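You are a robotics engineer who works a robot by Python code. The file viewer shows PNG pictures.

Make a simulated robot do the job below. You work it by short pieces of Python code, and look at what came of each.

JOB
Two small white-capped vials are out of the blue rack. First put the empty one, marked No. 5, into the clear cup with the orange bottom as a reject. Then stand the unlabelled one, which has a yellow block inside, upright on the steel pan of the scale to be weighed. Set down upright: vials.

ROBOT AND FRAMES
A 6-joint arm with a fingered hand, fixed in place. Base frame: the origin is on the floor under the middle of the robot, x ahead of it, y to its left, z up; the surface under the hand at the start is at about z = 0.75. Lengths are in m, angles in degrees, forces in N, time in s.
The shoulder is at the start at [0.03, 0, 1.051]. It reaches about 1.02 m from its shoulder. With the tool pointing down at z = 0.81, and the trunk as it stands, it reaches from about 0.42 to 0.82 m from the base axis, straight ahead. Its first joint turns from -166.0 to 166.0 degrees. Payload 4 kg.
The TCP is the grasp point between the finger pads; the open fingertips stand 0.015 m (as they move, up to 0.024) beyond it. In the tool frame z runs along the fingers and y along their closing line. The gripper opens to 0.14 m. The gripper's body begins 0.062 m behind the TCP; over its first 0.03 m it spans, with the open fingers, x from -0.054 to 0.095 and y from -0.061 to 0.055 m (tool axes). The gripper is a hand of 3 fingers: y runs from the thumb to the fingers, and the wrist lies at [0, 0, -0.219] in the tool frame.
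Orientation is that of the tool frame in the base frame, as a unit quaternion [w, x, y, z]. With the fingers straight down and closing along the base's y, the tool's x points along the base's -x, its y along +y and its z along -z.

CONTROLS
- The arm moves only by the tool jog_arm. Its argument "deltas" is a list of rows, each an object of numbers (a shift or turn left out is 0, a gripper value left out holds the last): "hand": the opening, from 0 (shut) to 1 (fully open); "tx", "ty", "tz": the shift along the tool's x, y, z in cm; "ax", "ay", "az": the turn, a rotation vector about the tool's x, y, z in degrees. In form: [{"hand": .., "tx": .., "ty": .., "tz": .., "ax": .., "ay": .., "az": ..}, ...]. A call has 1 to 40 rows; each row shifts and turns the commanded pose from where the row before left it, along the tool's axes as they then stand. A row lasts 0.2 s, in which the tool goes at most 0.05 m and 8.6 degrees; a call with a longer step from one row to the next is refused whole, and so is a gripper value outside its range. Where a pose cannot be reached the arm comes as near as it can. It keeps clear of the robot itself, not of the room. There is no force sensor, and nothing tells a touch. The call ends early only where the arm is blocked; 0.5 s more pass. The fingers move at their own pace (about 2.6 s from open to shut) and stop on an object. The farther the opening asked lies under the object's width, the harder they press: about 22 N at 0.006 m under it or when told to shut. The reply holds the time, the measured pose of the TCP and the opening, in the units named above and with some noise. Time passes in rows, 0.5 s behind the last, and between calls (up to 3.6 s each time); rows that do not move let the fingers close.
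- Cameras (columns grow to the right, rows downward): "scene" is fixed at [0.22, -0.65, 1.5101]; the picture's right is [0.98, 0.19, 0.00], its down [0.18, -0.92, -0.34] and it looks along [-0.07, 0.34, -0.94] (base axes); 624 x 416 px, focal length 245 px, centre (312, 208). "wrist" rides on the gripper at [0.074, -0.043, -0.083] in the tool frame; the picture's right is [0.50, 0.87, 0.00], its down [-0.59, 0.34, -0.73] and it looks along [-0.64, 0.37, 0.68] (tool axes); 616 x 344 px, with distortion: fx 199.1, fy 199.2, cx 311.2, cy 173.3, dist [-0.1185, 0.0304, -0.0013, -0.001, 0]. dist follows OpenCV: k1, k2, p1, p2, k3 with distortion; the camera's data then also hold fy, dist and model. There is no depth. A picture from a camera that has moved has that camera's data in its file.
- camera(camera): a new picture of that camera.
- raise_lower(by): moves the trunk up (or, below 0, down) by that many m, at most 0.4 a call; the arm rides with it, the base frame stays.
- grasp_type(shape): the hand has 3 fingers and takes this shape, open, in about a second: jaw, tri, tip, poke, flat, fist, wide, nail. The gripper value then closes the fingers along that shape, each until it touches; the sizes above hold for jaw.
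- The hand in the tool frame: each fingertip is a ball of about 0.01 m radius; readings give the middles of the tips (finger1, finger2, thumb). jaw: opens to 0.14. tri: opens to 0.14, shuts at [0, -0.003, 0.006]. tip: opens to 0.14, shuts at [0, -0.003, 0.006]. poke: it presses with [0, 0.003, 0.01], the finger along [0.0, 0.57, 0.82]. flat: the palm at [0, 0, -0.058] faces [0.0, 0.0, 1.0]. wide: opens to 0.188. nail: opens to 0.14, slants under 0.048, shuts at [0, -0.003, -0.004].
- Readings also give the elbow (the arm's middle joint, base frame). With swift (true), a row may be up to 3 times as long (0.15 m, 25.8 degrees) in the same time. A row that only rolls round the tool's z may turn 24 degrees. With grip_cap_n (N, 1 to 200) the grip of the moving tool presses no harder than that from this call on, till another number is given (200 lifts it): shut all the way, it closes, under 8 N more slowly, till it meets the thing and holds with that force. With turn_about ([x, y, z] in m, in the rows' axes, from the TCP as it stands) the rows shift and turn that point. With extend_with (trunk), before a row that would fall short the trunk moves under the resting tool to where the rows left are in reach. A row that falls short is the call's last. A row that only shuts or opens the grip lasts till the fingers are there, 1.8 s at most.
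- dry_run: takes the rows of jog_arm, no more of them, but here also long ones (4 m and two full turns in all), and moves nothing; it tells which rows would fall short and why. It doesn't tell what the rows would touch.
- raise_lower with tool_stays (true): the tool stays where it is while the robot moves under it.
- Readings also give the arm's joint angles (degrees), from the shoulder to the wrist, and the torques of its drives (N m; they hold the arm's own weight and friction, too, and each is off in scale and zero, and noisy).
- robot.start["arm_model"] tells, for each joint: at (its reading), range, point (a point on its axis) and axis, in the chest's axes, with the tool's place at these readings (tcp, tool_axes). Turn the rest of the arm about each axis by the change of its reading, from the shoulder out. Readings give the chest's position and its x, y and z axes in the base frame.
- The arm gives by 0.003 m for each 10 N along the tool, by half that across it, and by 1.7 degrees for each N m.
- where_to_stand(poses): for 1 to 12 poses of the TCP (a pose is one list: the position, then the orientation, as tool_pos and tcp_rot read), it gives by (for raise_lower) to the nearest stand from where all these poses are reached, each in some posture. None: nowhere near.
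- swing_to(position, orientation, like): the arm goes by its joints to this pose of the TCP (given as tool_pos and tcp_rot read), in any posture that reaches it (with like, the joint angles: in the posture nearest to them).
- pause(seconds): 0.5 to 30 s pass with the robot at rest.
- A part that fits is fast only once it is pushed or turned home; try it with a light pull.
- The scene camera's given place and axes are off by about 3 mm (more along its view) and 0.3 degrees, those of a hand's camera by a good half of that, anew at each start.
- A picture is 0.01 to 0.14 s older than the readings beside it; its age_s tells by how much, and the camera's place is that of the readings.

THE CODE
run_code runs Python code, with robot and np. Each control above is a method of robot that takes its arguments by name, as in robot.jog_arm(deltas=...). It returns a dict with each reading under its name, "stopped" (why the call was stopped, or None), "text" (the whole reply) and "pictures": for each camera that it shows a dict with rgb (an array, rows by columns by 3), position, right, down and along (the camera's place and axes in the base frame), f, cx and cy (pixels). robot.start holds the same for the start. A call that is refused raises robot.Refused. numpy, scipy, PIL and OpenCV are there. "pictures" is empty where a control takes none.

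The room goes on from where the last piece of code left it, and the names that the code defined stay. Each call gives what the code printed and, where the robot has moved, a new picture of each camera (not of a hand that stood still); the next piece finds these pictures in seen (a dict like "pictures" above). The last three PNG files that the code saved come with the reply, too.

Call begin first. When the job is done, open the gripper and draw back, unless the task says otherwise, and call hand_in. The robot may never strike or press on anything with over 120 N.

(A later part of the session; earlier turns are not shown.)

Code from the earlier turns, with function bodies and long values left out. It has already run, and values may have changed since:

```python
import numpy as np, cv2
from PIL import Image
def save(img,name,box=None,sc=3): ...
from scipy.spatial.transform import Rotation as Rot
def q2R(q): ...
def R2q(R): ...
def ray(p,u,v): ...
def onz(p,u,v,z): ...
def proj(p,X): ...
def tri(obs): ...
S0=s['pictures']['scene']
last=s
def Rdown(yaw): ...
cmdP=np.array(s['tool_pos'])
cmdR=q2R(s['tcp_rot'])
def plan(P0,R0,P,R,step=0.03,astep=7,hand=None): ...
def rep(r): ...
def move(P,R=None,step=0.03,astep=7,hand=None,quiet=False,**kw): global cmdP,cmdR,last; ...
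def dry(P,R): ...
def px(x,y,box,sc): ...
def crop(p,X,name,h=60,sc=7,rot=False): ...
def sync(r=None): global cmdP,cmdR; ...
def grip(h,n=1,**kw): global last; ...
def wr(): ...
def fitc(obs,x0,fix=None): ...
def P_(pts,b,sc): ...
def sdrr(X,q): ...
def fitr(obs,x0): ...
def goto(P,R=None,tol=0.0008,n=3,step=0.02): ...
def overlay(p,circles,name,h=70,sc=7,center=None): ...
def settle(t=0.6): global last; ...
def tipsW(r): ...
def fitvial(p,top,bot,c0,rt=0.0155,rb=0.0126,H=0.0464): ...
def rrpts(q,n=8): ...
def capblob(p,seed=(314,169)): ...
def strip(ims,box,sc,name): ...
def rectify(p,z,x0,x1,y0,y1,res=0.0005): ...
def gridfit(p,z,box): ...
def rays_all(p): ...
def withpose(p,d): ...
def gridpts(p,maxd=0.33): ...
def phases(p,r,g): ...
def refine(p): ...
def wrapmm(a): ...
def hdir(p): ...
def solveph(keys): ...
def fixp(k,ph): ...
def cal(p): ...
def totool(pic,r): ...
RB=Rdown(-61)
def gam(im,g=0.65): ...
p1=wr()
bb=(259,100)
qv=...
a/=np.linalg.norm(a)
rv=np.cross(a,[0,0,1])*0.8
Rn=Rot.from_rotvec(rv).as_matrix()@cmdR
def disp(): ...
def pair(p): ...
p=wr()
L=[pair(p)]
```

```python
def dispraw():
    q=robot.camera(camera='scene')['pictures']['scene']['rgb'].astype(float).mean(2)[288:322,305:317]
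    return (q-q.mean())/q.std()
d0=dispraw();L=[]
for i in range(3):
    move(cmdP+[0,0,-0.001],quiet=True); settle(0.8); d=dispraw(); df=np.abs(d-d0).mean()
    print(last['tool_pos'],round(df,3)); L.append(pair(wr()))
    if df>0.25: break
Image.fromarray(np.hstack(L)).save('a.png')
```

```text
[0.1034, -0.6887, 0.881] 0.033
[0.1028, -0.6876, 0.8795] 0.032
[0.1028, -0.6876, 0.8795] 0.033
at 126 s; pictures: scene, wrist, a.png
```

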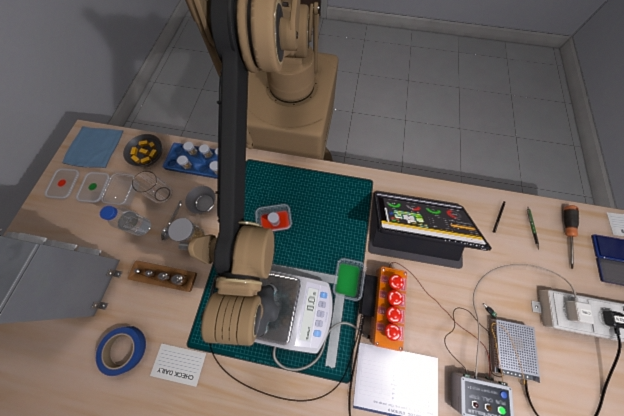

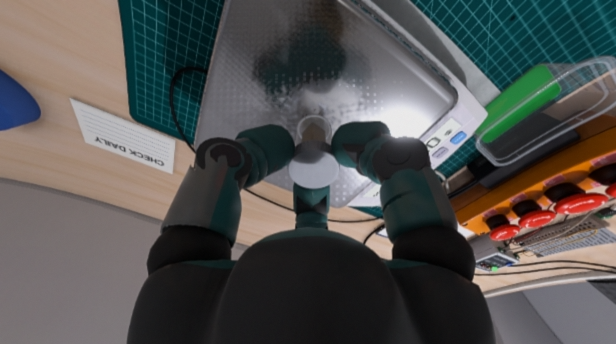

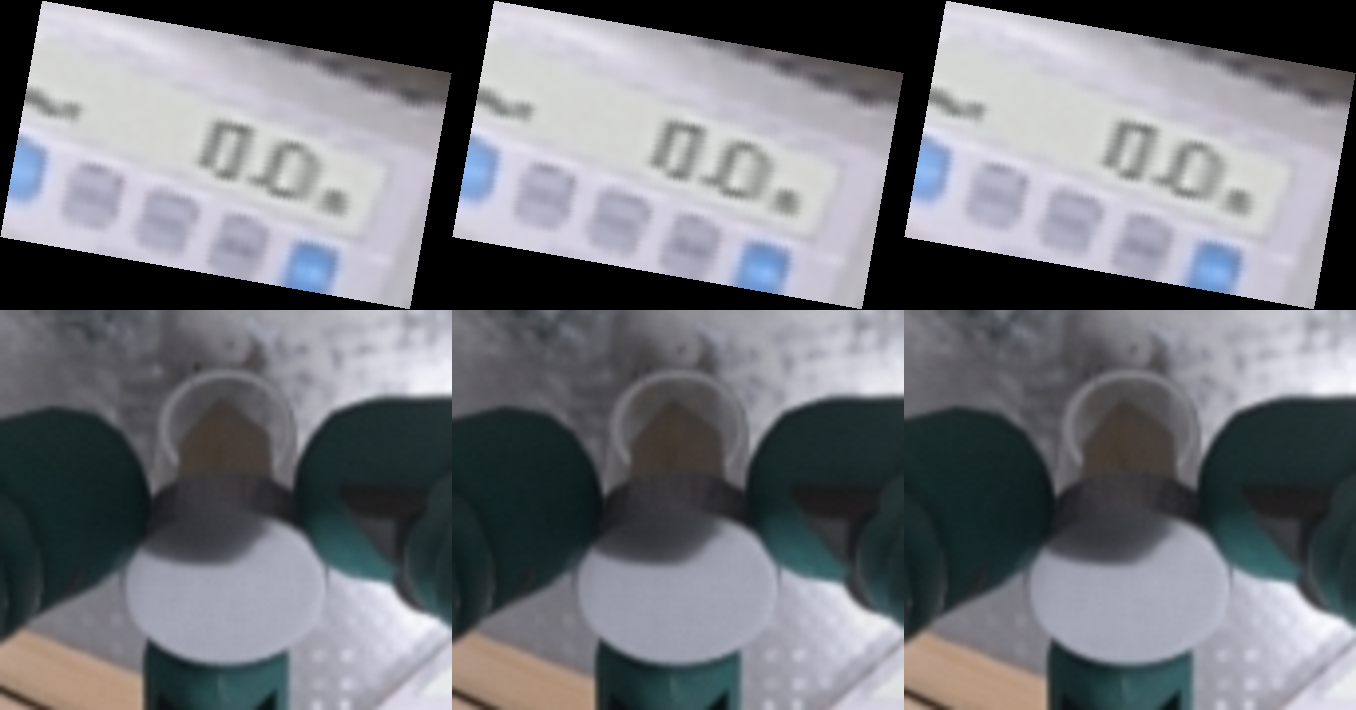

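```python
L=[]
for i in range(3):
    move(cmdP+[0,0,-0.001],quiet=True); settle(0.8); d=dispraw(); df=np.abs(d-d0).mean()
    print(last['tool_pos'],round(df,3)); L.append(pair(wr()))
    if df>0.12: break
Image.fromarray(np.hstack(L)).save('a.png')
```

```text
[0.1027, -0.6864, 0.879] 0.604
at 127 s; pictures: scene, wrist, a.png
```

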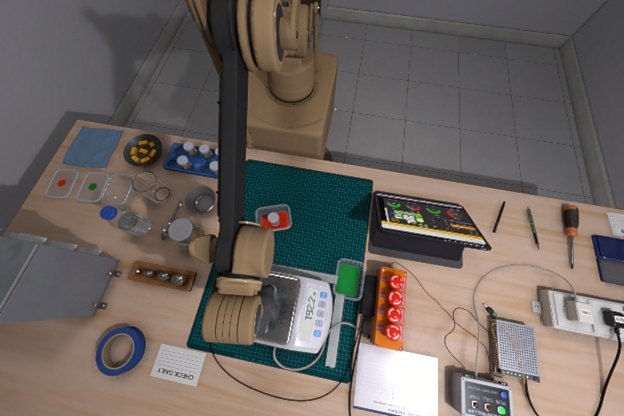

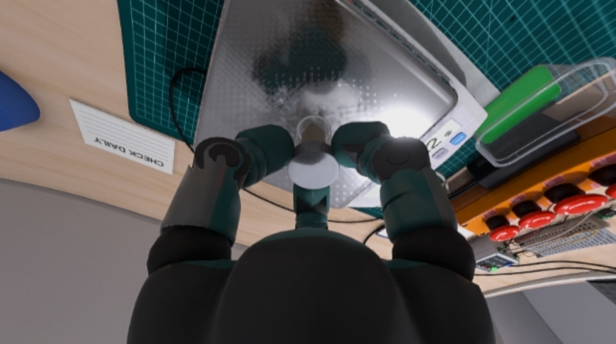

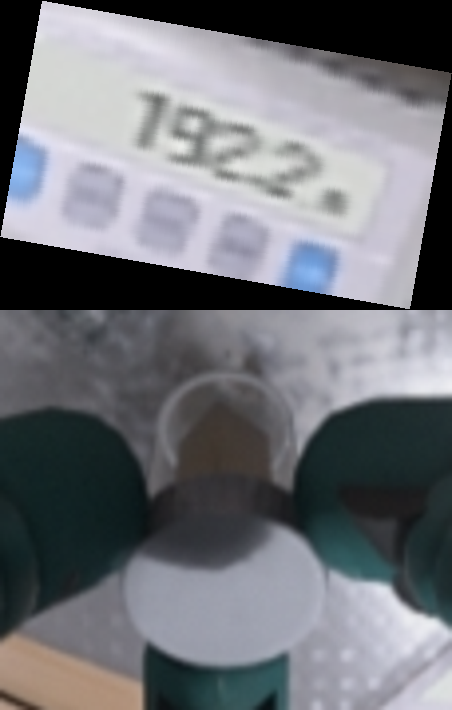

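```python
grip(0.27,3); settle(0.8); L=[pair(wr())]
grip(0.45,2); settle(1.0); L.append(pair(wr()))
Image.fromarray(np.hstack(L)).save('a.png')
```

```text
t 128.8 pos [0.1024, -0.6875, 0.8793] z [-0.047  0.047 -0.998] yaw -90.0 w 0.038 stopped None
  j [83.3, 56.3, 0.0, 117.4, -2.2, 92.8, -83.3] tq [0.59, -27.29, -0.83, -11.2, -0.16, 0.11, 0.04]
  tips [[0.0258, 0.015, 0.0053], [-0.0254, 0.0143, 0.0057], [0.0, -0.0293, 0.005]]
t 130.8 pos [0.1024, -0.6875, 0.8793] z [-0.047  0.047 -0.998] yaw -90.0 w 0.063 stopped None
  j [83.3, 56.3, 0.0, 117.4, -2.2, 92.8, -83.3] tq [0.67, -27.28, -0.75, -11.3, -0.18, 0.08, 0.01]
  tips [[0.0354, 0.0209, 0.0045], [-0.0354, 0.0211, 0.0059], [0.0001, -0.0418, 0.0049]]
at 132 s; pictures: scene, wrist, a.png
```

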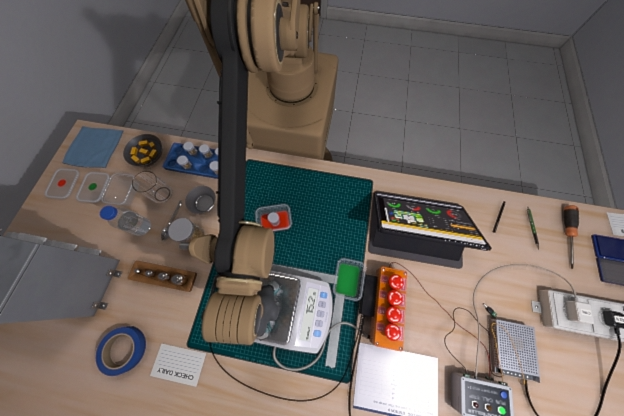

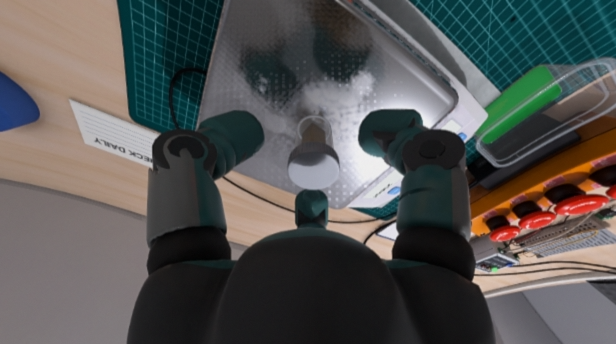

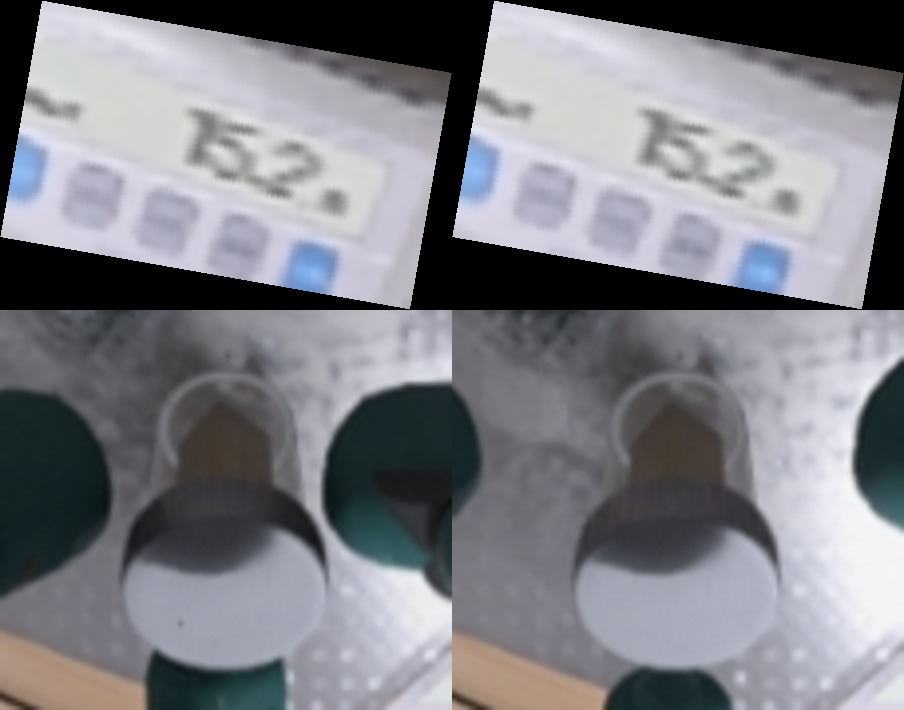

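```python
sync()
move(cmdP+[0,0,0.07],step=0.01,quiet=True)
move([0.15,-0.50,1.0],Rdown(-120),hand=1.0,step=0.025); settle(1.0)
pf=wr()
Image.fromarray(pf['rgb']).crop((190,0,470,230)).resize((1400,1150),Image.BICUBIC).rotate(180).save('a.png')
move([0.3385,-0.3045,1.0893],Rdown(-10),step=0.025); settle(2)
Sf=robot.camera(camera='scene')['pictures']['scene']
save(Sf['rgb'],'b.png',(200,180,420,380),5)
df=np.abs(cv2.GaussianBlur(Sf['rgb'].astype(float),(0,0),0.7)-cv2.GaussianBlur(S0['rgb'].astype(float),(0,0),0.7)).max(2)
save(np.clip(df*4,0,255).astype(np.uint8),'c.png',None,2)
```

```text
t 135.8 pos [0.1487, -0.499, 0.9997] z [ 0.007 -0.005 -1.   ] yaw -120.0 w 0.1395 stopped None
  j [76.8, 19.9, 0.0, 121.1, 0.3, 89.6, -46.7] tq [0.39, -16.78, -0.75, -10.78, -0.04, 0.13, 0.0]
  tips [[0.0696, 0.0402, 0.0041], [-0.0694, 0.0407, 0.0062], [0.0002, -0.0814, 0.0062]]
t 140.4 pos [0.3365, -0.3009, 1.0895] z [ 0.001 -0.008 -1.   ] yaw -10.2 w 0.1395 stopped None
  j [44.6, 1.4, 0.0, 108.4, -0.3, 89.5, -124.4] tq [0.44, -11.35, -0.75, -12.07, -0.08, 0.0, 0.04]
  tips [[0.0696, 0.0402, 0.0041], [-0.0694, 0.0407, 0.0062], [0.0002, -0.0814, 0.0062]]
at 142 s; pictures: scene, wrist, a.png, b.png, c.png
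```

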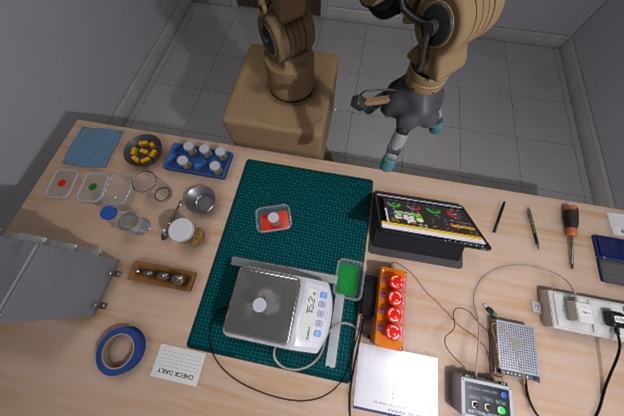

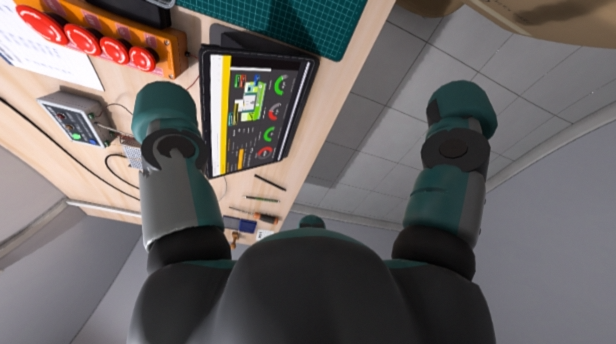

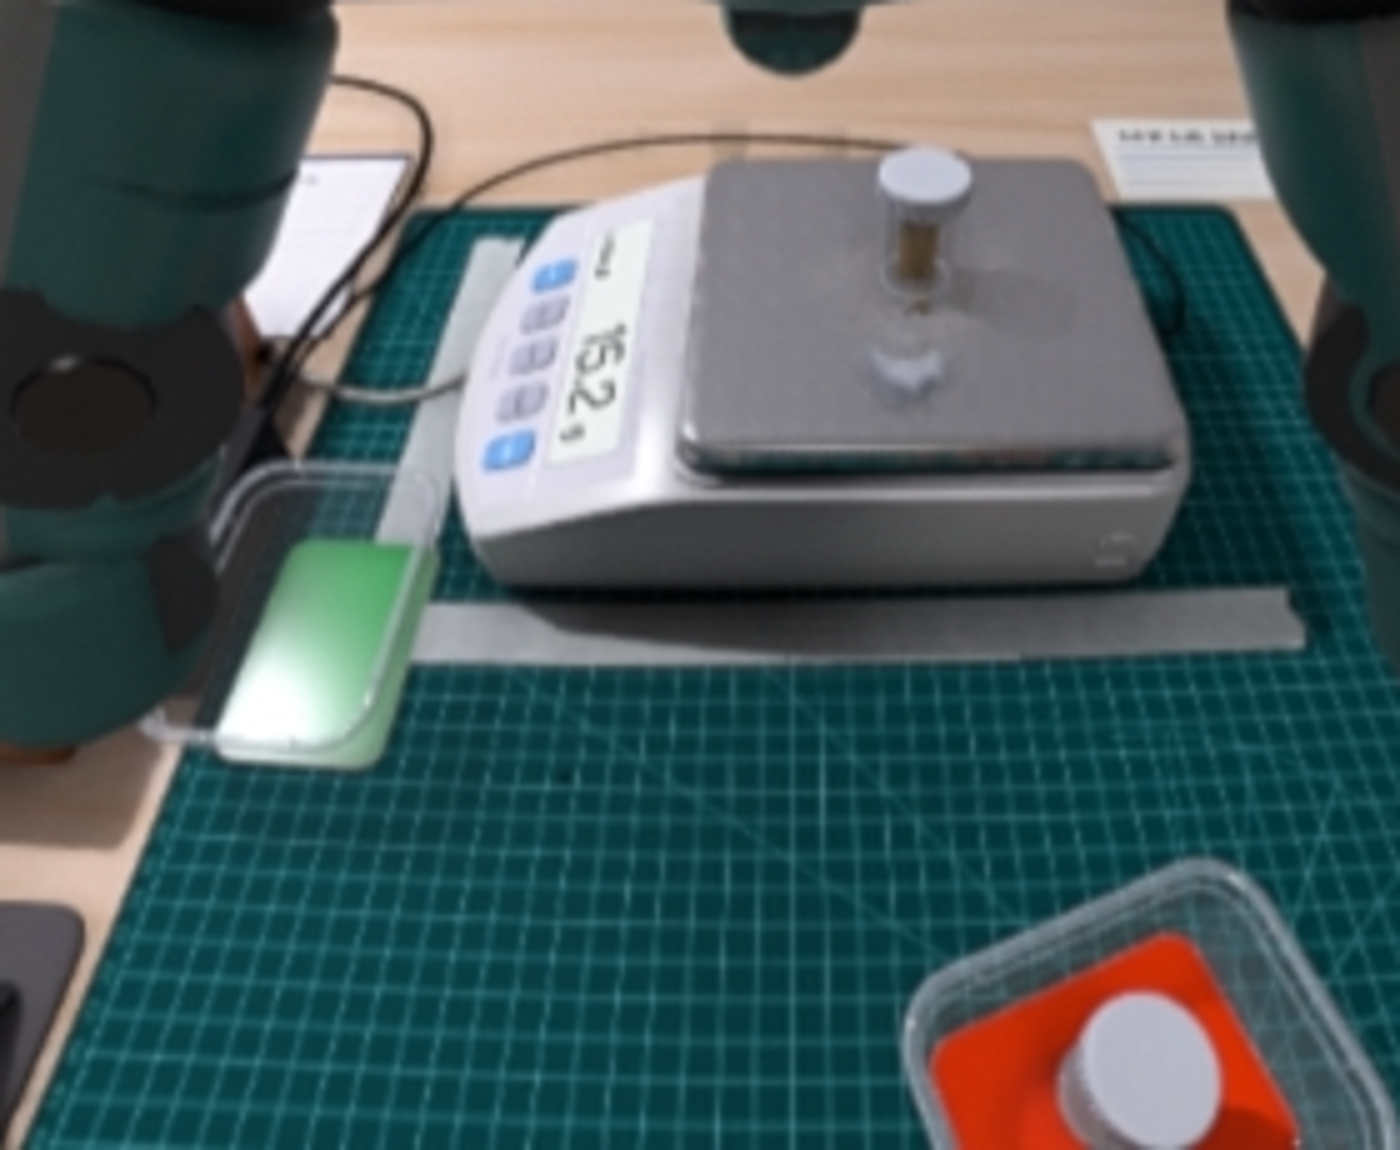

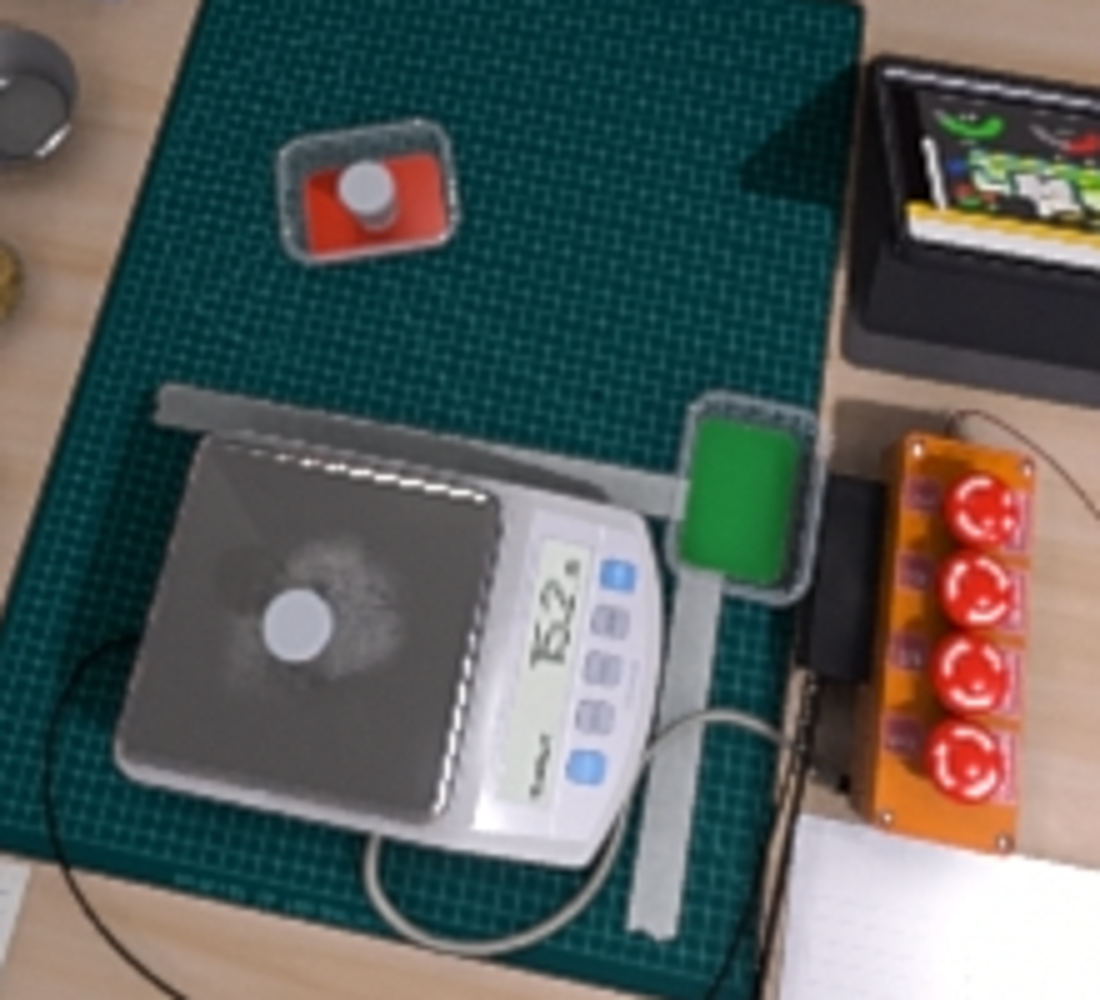

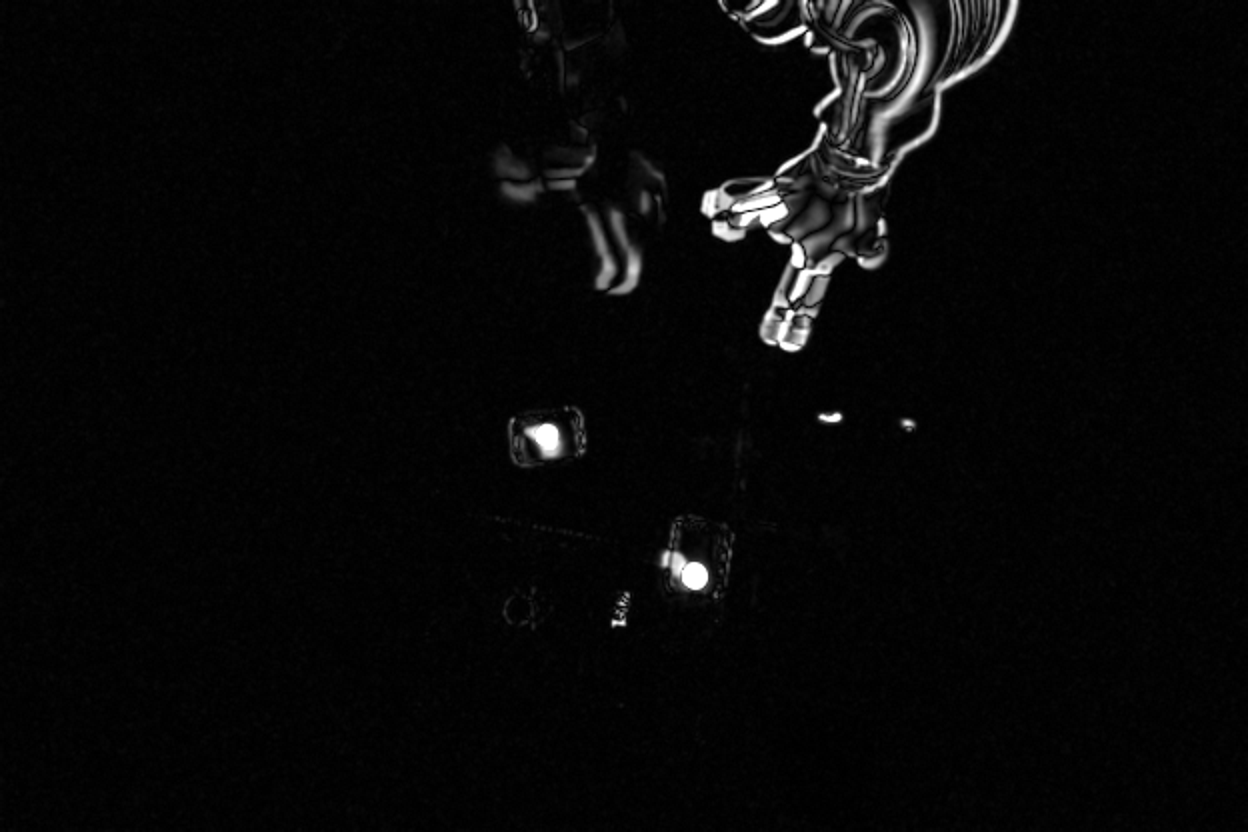

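Request:
hand_in()

```text
Handed in.
```

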